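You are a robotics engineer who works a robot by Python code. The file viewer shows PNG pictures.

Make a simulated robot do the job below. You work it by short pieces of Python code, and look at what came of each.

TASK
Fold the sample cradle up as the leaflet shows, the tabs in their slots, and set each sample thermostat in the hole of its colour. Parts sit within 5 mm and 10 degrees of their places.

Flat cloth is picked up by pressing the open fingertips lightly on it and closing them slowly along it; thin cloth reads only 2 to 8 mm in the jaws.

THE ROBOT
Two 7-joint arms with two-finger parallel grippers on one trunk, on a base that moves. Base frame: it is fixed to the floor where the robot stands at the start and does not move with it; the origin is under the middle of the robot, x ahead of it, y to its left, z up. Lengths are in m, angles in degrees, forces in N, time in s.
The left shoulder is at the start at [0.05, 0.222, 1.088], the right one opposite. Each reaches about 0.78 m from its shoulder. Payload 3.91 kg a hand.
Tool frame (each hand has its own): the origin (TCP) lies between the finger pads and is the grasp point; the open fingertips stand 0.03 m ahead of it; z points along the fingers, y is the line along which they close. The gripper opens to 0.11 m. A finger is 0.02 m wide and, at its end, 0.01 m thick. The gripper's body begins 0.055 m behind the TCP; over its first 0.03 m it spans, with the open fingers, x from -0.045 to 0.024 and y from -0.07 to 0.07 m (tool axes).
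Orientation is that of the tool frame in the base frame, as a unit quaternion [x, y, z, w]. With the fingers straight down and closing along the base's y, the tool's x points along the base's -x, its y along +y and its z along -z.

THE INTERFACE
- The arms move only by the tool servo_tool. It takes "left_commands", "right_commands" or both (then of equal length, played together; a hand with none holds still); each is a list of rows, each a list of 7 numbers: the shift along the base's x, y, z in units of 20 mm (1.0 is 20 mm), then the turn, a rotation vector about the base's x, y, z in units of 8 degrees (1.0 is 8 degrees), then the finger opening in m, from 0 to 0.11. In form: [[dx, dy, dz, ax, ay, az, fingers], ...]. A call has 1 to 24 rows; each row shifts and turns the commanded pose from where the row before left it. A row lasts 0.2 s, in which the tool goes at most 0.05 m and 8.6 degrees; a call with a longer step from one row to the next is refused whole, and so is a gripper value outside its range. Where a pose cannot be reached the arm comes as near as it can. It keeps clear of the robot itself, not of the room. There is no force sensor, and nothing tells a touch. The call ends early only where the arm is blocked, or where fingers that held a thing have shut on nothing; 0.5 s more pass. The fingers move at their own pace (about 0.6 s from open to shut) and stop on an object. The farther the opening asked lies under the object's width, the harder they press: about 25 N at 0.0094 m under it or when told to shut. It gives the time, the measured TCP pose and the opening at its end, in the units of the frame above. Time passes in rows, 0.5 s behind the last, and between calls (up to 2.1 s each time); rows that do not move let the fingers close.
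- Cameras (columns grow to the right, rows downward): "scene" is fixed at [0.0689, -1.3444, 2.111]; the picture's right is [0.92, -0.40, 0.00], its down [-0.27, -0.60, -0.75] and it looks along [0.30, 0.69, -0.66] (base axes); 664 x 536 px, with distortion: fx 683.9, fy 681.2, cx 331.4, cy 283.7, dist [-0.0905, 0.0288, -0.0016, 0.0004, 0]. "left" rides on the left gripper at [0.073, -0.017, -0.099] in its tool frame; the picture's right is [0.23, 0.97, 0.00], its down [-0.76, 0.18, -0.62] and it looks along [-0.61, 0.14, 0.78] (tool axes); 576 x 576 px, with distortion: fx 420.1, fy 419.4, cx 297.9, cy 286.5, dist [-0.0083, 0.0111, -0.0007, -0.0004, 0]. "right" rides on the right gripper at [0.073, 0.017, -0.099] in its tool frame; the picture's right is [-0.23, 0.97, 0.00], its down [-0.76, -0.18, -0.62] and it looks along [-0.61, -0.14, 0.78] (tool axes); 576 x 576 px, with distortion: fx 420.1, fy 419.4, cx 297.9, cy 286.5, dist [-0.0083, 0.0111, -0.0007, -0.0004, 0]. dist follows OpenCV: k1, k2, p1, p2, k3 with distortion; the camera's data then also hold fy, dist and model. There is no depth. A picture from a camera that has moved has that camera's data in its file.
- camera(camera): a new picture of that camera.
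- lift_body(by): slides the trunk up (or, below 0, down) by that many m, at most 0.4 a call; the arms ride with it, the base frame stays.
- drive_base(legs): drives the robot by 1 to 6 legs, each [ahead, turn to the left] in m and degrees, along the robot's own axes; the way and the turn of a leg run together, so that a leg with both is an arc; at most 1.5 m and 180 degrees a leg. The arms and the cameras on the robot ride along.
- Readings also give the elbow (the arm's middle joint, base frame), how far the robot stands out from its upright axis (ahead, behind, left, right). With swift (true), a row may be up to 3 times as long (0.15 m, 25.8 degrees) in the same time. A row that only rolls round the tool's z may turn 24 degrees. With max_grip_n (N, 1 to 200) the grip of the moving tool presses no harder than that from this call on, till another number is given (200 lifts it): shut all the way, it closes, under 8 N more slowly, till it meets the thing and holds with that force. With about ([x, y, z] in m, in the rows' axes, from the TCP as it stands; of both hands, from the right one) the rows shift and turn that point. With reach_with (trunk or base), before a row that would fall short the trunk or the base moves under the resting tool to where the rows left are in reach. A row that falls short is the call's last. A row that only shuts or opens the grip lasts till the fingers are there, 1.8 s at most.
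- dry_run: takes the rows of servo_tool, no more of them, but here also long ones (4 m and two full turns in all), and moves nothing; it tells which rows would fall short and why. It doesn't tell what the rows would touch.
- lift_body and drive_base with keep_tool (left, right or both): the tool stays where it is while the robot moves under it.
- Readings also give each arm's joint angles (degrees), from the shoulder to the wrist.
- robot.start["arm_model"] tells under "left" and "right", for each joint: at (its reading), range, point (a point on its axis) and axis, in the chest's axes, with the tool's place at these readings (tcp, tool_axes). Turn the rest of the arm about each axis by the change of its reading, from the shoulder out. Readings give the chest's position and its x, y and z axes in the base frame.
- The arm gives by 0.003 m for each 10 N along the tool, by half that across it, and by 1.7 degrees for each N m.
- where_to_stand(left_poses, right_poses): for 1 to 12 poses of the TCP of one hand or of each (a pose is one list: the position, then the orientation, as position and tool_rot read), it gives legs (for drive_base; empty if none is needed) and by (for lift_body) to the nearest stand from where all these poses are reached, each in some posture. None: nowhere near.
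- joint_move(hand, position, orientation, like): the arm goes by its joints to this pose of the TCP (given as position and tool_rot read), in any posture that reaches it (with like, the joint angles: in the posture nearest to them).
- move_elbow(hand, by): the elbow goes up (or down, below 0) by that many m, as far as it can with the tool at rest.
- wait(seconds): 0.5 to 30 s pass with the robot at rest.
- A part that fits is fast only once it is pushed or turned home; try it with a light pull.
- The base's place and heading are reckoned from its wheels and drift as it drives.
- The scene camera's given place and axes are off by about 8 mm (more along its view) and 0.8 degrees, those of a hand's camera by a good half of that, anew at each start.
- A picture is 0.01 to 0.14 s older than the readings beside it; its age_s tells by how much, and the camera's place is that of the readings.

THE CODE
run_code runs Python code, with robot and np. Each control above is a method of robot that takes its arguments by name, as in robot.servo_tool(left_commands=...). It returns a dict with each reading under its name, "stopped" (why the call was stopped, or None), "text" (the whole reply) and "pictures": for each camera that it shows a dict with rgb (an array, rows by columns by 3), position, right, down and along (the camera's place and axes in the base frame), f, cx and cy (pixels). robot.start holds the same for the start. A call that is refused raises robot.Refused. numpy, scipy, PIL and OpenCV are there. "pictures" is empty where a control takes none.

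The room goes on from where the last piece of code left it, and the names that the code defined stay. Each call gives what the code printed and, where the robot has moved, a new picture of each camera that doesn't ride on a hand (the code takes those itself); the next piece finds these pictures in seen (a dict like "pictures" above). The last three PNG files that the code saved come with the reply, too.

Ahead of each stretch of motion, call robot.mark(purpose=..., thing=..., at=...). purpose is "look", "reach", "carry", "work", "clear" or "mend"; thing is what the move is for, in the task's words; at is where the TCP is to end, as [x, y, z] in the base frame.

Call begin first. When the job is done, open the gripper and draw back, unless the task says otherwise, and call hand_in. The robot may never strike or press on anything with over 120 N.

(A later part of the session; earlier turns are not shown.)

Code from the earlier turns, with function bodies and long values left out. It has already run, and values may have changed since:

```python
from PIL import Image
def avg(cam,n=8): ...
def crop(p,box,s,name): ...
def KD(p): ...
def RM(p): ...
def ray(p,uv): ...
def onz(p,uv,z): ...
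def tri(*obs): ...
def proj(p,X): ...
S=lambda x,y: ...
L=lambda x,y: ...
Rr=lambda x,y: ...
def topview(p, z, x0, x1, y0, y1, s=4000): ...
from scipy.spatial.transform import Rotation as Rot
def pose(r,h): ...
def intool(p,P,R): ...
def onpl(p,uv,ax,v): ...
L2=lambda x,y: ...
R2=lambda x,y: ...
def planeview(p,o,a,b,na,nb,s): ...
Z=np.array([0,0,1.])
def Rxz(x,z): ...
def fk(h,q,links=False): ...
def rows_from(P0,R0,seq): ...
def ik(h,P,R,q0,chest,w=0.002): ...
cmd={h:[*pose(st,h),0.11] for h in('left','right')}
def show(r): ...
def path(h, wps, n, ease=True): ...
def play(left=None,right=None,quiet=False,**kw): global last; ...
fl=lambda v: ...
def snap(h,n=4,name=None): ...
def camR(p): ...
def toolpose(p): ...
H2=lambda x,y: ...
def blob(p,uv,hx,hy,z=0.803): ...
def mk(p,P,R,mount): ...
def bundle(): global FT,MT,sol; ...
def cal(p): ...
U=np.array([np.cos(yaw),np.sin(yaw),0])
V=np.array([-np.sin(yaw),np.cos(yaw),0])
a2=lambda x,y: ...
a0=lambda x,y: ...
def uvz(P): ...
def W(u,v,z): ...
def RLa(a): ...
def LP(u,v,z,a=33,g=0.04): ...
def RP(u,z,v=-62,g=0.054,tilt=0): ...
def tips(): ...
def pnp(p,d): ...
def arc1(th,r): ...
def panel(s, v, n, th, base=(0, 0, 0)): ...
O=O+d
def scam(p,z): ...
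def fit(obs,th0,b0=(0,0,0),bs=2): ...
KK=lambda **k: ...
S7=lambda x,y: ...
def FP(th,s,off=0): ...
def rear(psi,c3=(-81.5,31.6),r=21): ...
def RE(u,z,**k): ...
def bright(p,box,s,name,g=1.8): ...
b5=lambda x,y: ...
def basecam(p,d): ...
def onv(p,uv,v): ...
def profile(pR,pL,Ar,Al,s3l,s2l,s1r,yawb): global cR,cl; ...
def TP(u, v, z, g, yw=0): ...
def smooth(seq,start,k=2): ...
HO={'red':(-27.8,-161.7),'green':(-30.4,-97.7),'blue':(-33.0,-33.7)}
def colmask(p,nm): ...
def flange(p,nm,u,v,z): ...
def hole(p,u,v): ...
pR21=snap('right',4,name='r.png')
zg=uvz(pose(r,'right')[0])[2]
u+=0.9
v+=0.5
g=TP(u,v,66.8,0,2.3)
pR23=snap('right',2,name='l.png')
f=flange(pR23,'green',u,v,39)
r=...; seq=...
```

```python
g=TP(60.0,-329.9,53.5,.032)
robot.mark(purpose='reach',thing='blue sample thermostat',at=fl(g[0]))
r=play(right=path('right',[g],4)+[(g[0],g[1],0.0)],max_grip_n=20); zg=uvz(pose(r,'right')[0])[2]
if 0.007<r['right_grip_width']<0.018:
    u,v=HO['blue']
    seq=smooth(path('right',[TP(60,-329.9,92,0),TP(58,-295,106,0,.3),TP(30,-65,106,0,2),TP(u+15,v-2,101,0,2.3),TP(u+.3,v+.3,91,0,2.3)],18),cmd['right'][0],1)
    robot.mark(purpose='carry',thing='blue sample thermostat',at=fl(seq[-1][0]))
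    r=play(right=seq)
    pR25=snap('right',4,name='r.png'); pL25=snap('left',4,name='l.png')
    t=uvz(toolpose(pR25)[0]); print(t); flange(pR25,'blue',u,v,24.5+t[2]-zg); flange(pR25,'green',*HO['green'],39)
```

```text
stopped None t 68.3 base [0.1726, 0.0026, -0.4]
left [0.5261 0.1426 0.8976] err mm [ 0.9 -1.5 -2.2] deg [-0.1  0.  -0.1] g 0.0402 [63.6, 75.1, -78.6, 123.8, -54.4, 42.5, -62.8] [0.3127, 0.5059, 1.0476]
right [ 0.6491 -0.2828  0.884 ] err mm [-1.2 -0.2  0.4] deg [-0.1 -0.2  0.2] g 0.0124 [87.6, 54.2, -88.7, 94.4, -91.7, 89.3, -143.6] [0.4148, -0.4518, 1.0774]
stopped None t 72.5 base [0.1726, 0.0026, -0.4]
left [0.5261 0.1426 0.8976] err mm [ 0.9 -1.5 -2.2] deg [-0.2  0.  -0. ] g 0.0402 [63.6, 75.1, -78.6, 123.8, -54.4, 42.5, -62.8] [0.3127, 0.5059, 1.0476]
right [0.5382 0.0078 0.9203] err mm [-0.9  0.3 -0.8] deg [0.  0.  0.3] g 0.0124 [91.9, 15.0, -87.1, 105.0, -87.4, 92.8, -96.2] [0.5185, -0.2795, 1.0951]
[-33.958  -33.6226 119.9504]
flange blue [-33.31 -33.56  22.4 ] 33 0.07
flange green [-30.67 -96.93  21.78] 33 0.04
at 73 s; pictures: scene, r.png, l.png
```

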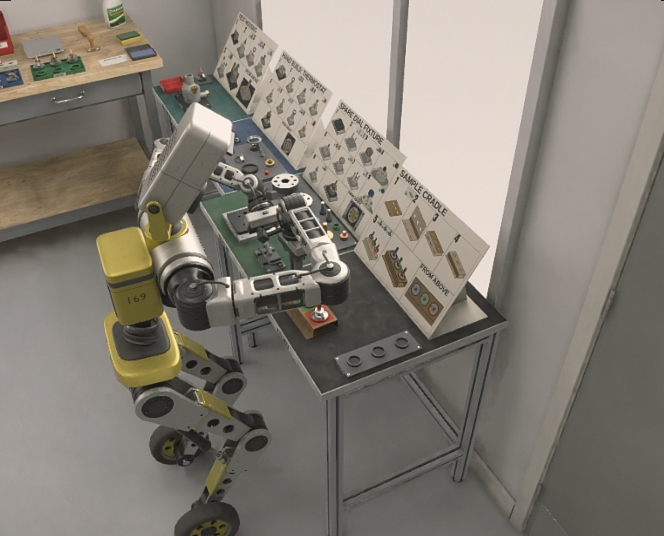

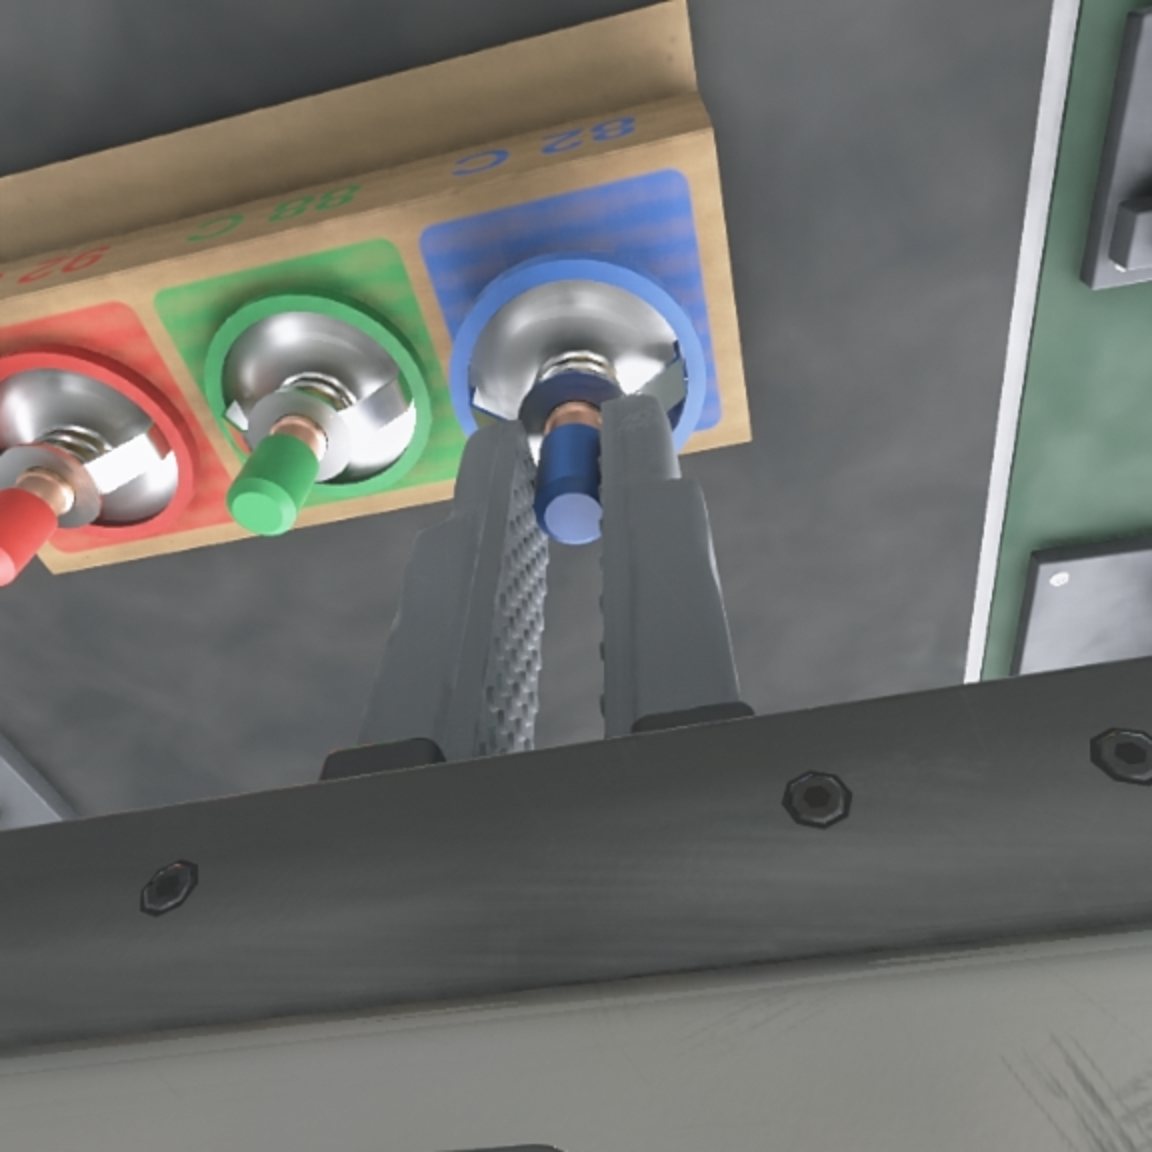

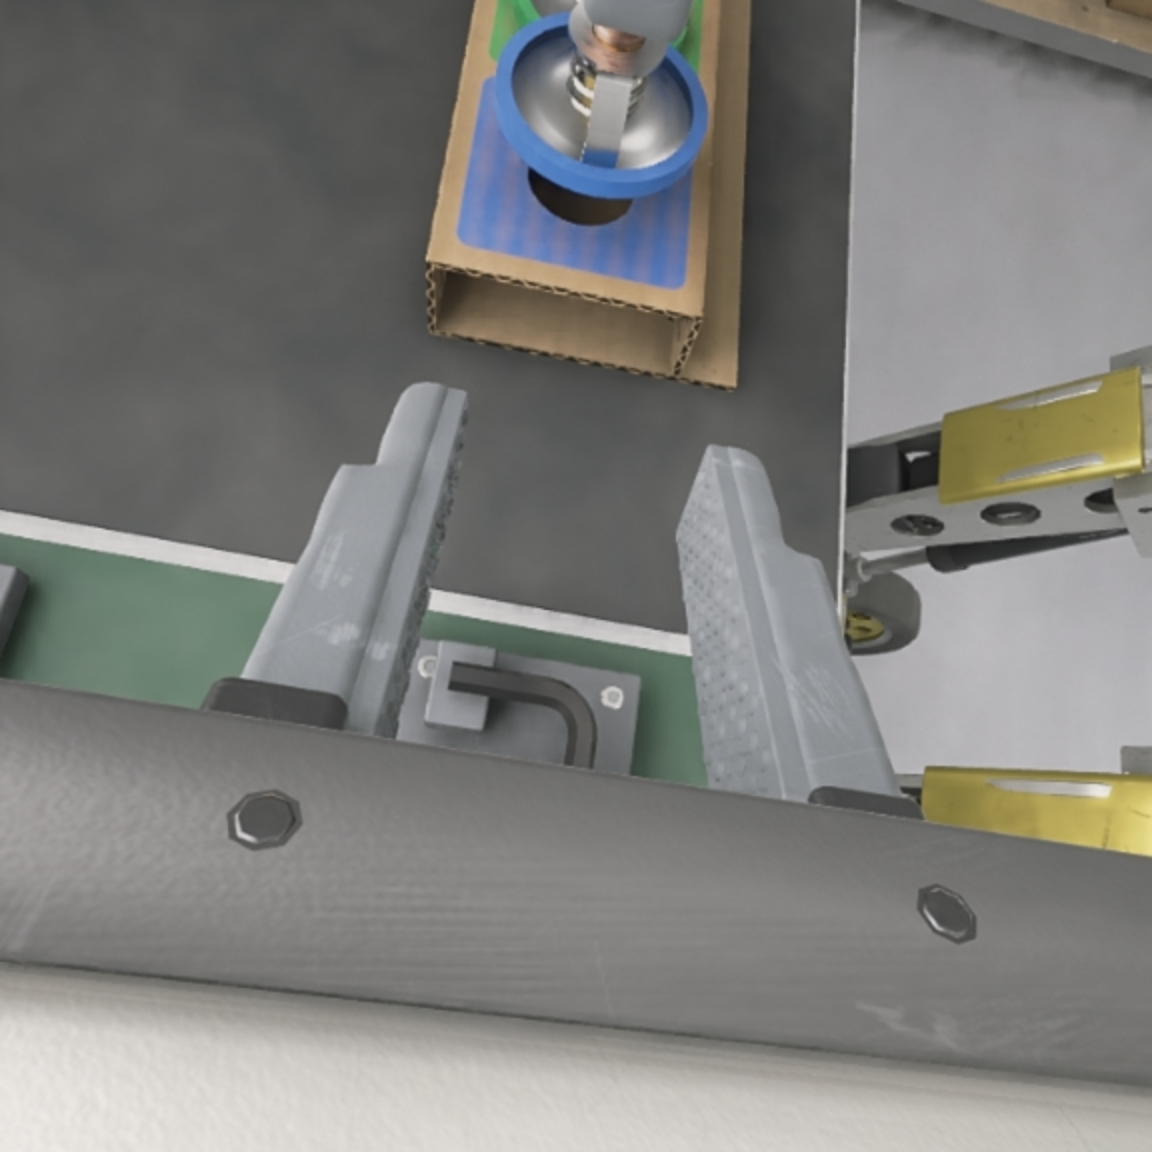

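```python
u,v=HO['blue']; u+=0.7; v+=0.6; g=TP(u,v,66,0,2.3)
robot.mark(purpose='carry',thing='blue sample thermostat',at=fl(g[0]))
r=play(right=path('right',[g],5))
pR26=snap('right',2); f=flange(pR26,'blue',u,v,39)
if uvz(pose(r,'right')[0])[2]<100 and abs(f[2]-22.45)<0.35:
    Rs=smooth(path('right',[TP(u,v,100,.035,2.3),TP(u-15,v-15,140,.11,2.3),TP(-110,-110,185,.11,2.3)],10),cmd['right'][0],1)
    robot.mark(purpose='clear',thing='blue sample thermostat',at=fl(Rs[-1][0]))
    r=play(right=[(cmd['right'][0],cmd['right'][1],.035)],quiet=True)
    r=play(right=Rs,left=path('left',[LP(-55,125,125,g=0.11)],10))
pR27=snap('right',4,name='r.png'); pL27=snap('left',4,name='l.png')
pS27=avg('scene',4); crop(pS27,(275,240,425,390),7,'a.png')
```

```text
stopped None t 73.9 base [0.1726, 0.0026, -0.4]
left [0.526  0.1426 0.8978] err mm [ 0.8 -1.5 -2. ] deg [-0.2  0.  -0. ] g 0.0402 [63.6, 75.1, -78.6, 123.8, -54.4, 42.5, -62.8] [0.3127, 0.5059, 1.0476]
right [0.5408 0.0078 0.8978] err mm [ 1.3 -0.1  1.7] deg [ 0.  -0.1  0.3] g 0.0124 [89.6, 14.9, -89.2, 104.9, -90.3, 90.8, -96.3] [0.5201, -0.2809, 1.084]
flange blue [-31.55 -32.67  22.33] 33 0.06
stopped None t 77.5 base [0.1726, 0.0026, -0.4]
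left [0.506  0.1846 0.9505] err mm [0.3 0.7 0.7] deg [-0.  -0.1  0.1] g 0.1101 [66.8, 85.8, -72.8, 127.1, -45.2, 51.1, -65.2] [0.2654, 0.52, 1.0746]
right [ 0.4669 -0.075   1.0144] err mm [ 0.1 -1.2 -0.7] deg [-0.3 -0.   0.3] g 0.1096 [101.8, 30.2, -75.1, 124.6, -69.5, 101.1, -88.6] [0.4854, -0.3556, 1.1435]
at 78 s; pictures: scene, r.png, l.png, a.png
```

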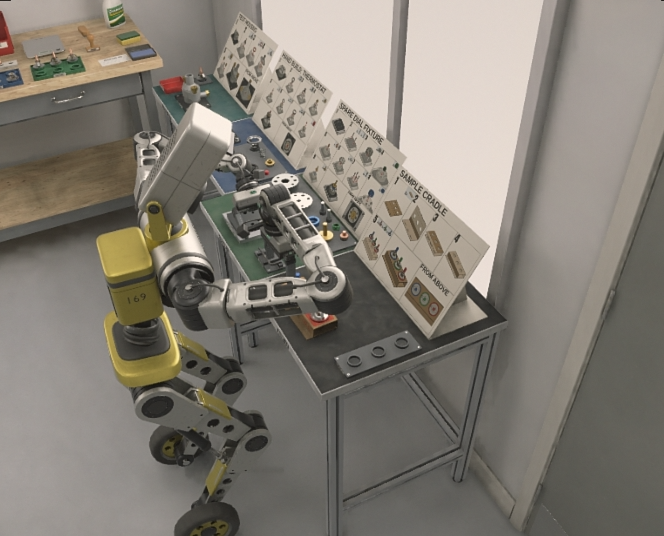

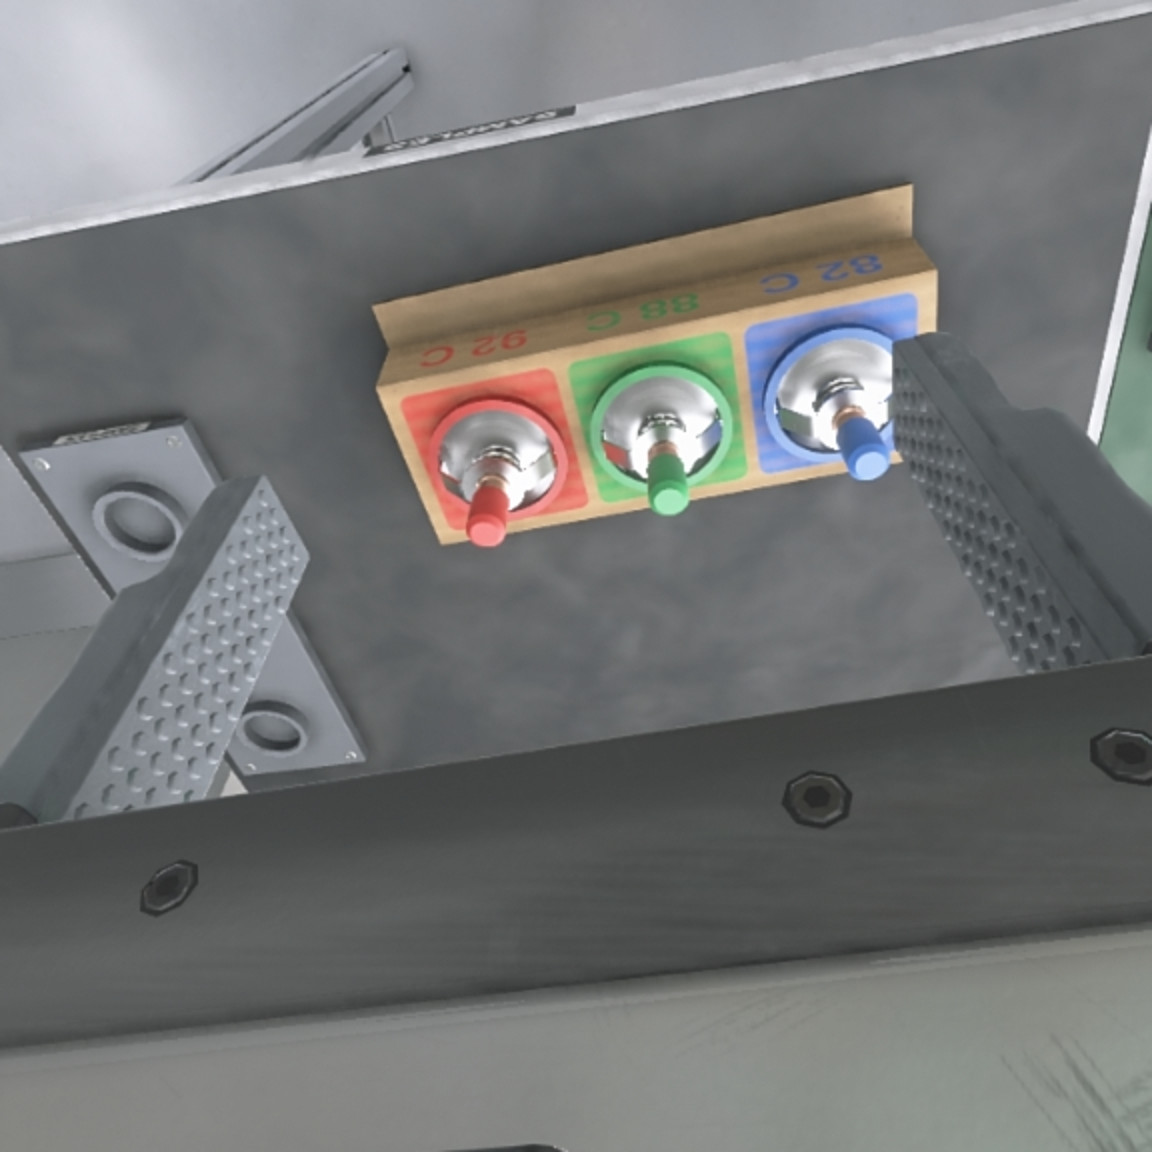

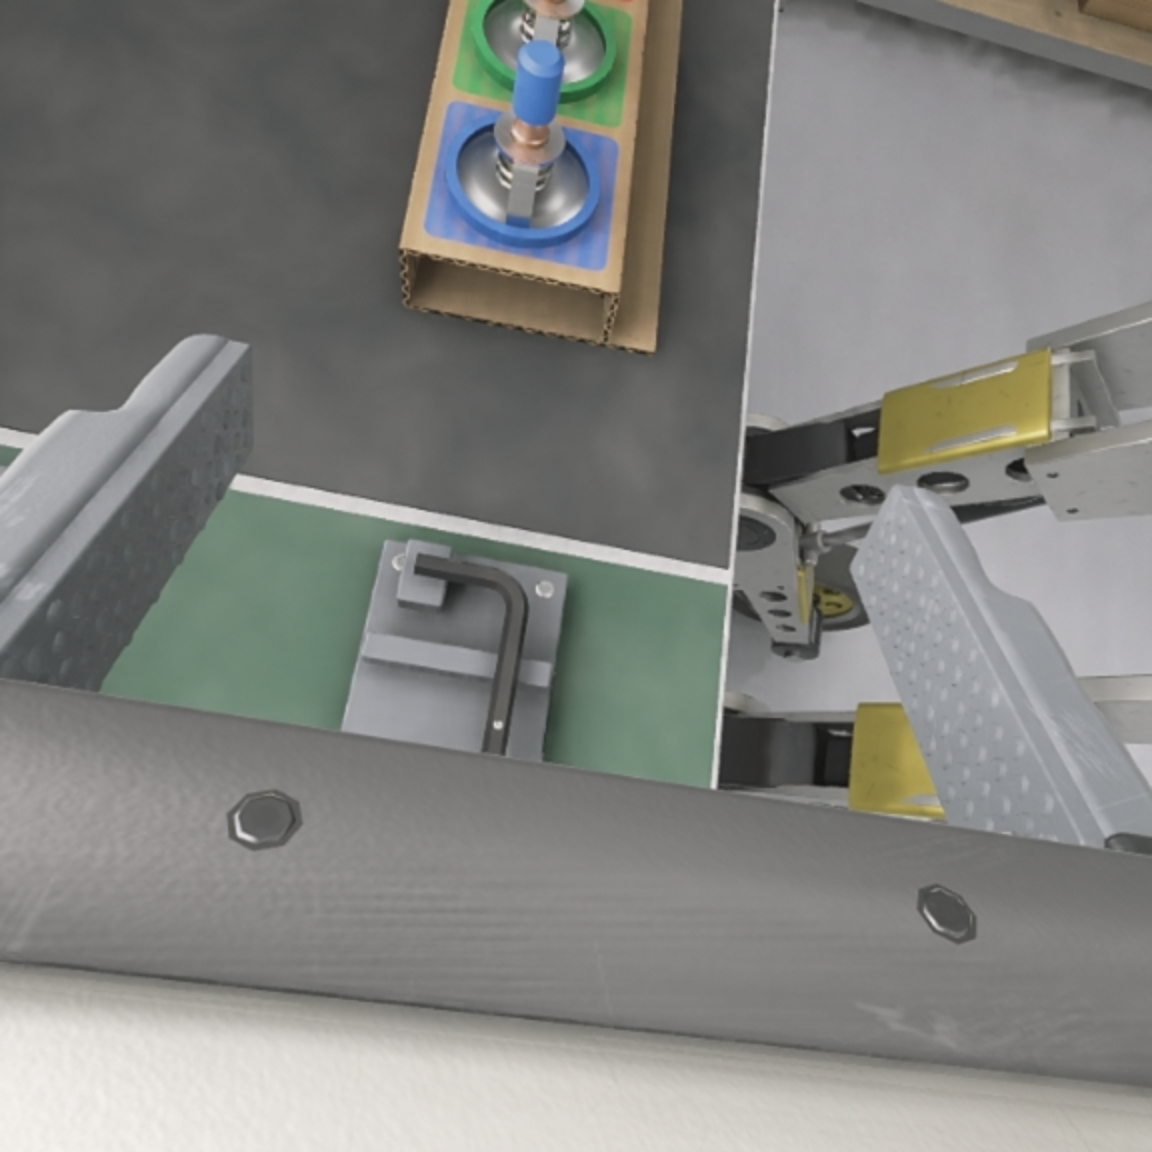

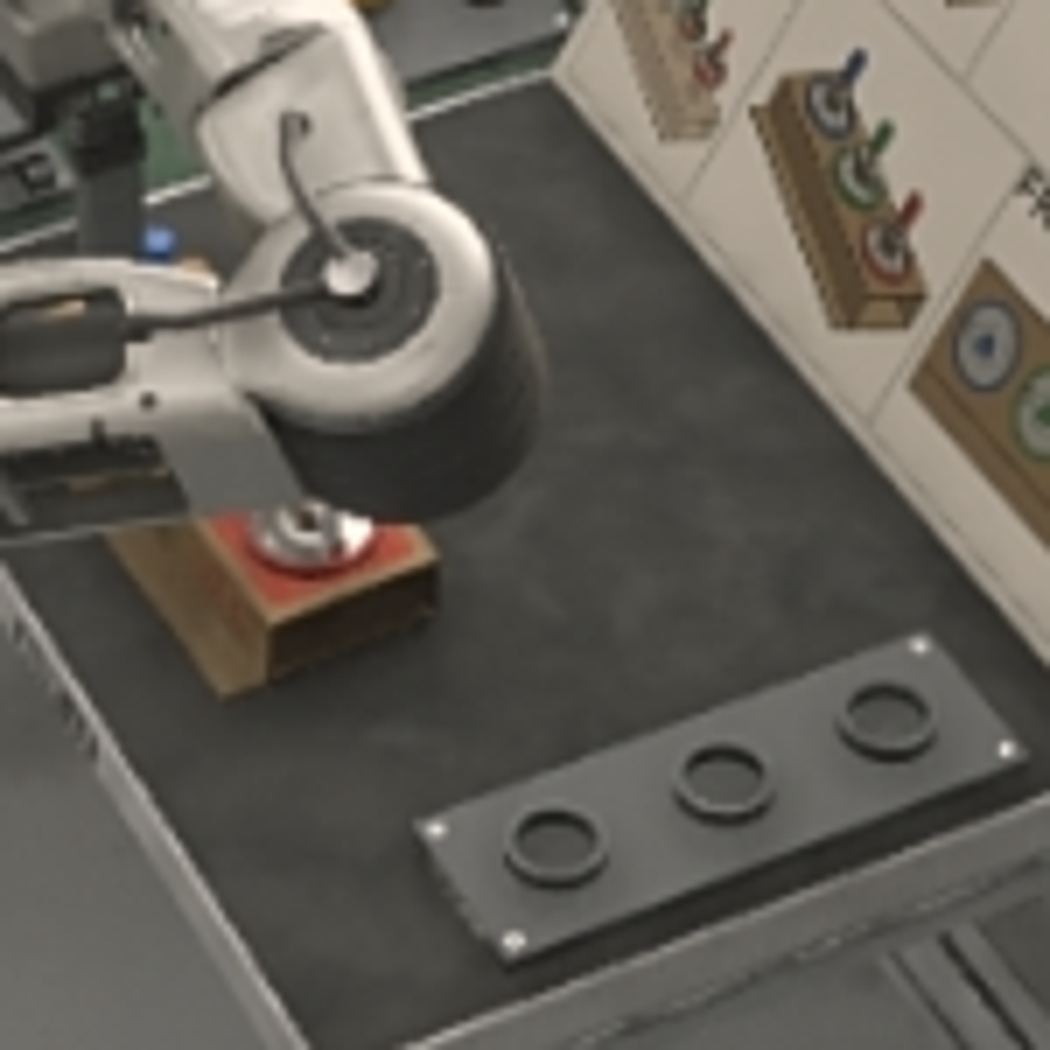

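```python
c=cal(pR27); cl=cal(pL27)
for nm,uv in(('red',H2(485,531)),('green',H2(669,499)),('blue',H2(869,463))):
    flange(pR27,nm,*HO[nm],39); print('  hole',HO[nm],'cap',uvz(onz(c,uv,O[2]+.085)).round(1))
print('blue cap',uvz(tri((c,H2(869,463)),(cl,H2(541,53)))[0]).round(1))
Q=Rot.from_rotvec([0,0,np.radians(2.3)]); U2=Q.apply(U); V2=Q.apply(V)
Aw=onz(cl,H2(656,348),O[2]+.003)
Image.fromarray(planeview(cl,Aw+0.115*U2+0.057*Z,-U2,-Z,0.13,0.07,9000)).save('a.png')
Image.fromarray(planeview(c,W(30,20,39),-V2,-U2,0.24,0.14,5000)).save('r.png')
```

```text
flange red [ -28.39 -160.62   22.31] 33 0.07
  hole (-27.8, -161.7) cap [ -28.8 -160.7   85. ]
flange green [-31.05 -97.55  22.51] 33 0.13
  hole (-30.4, -97.7) cap [-30.7 -97.7  85. ]
flange blue [-32.7  -32.94  23.21] 27 0.1
  hole (-33.0, -33.7) cap [-33.2 -33.3  85. ]
blue cap [-31.6 -33.1  83.7]
at 78 s; pictures: a.png, r.png
```

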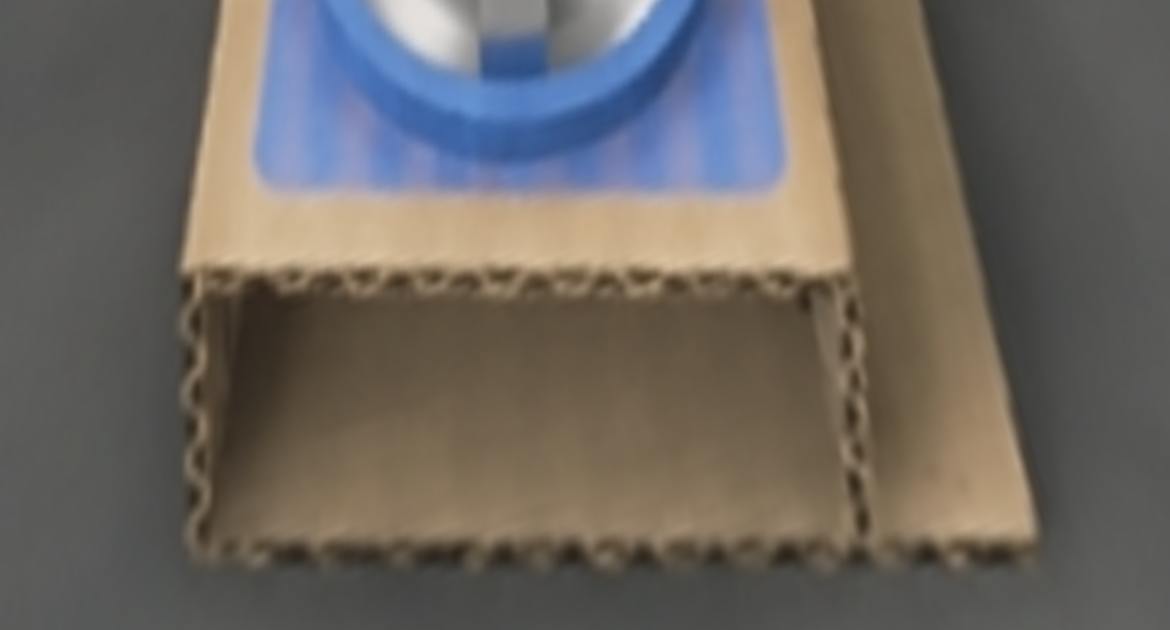

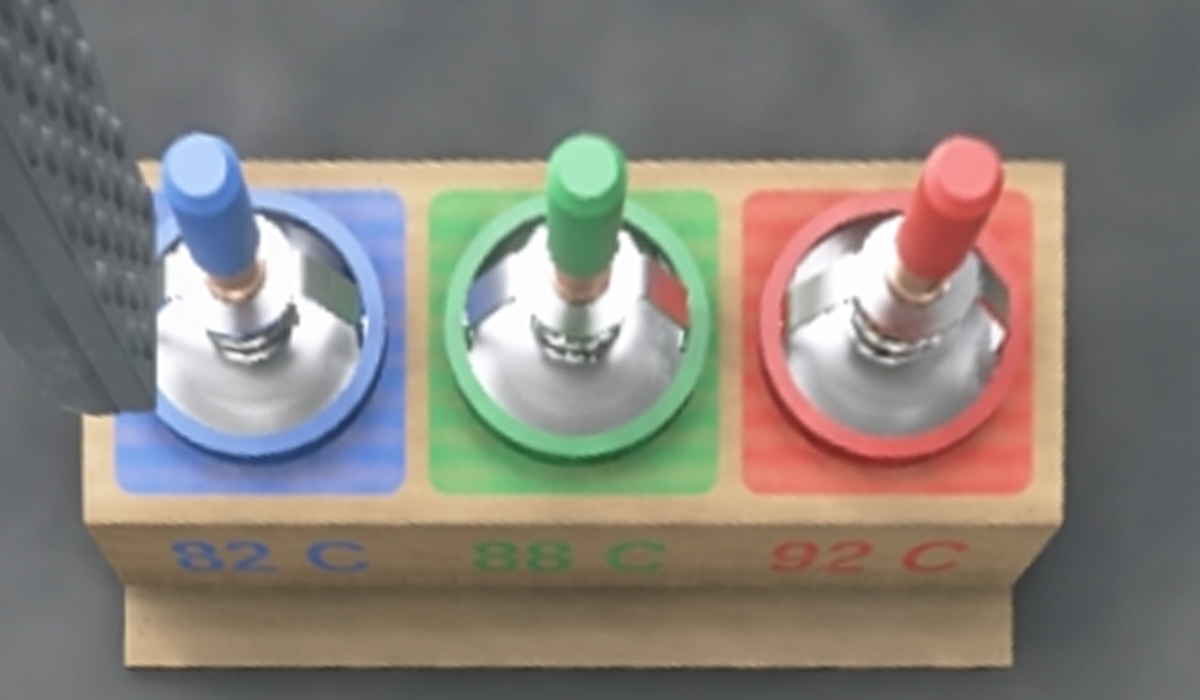

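Request:
hand_in()

```text
Handed in.
```

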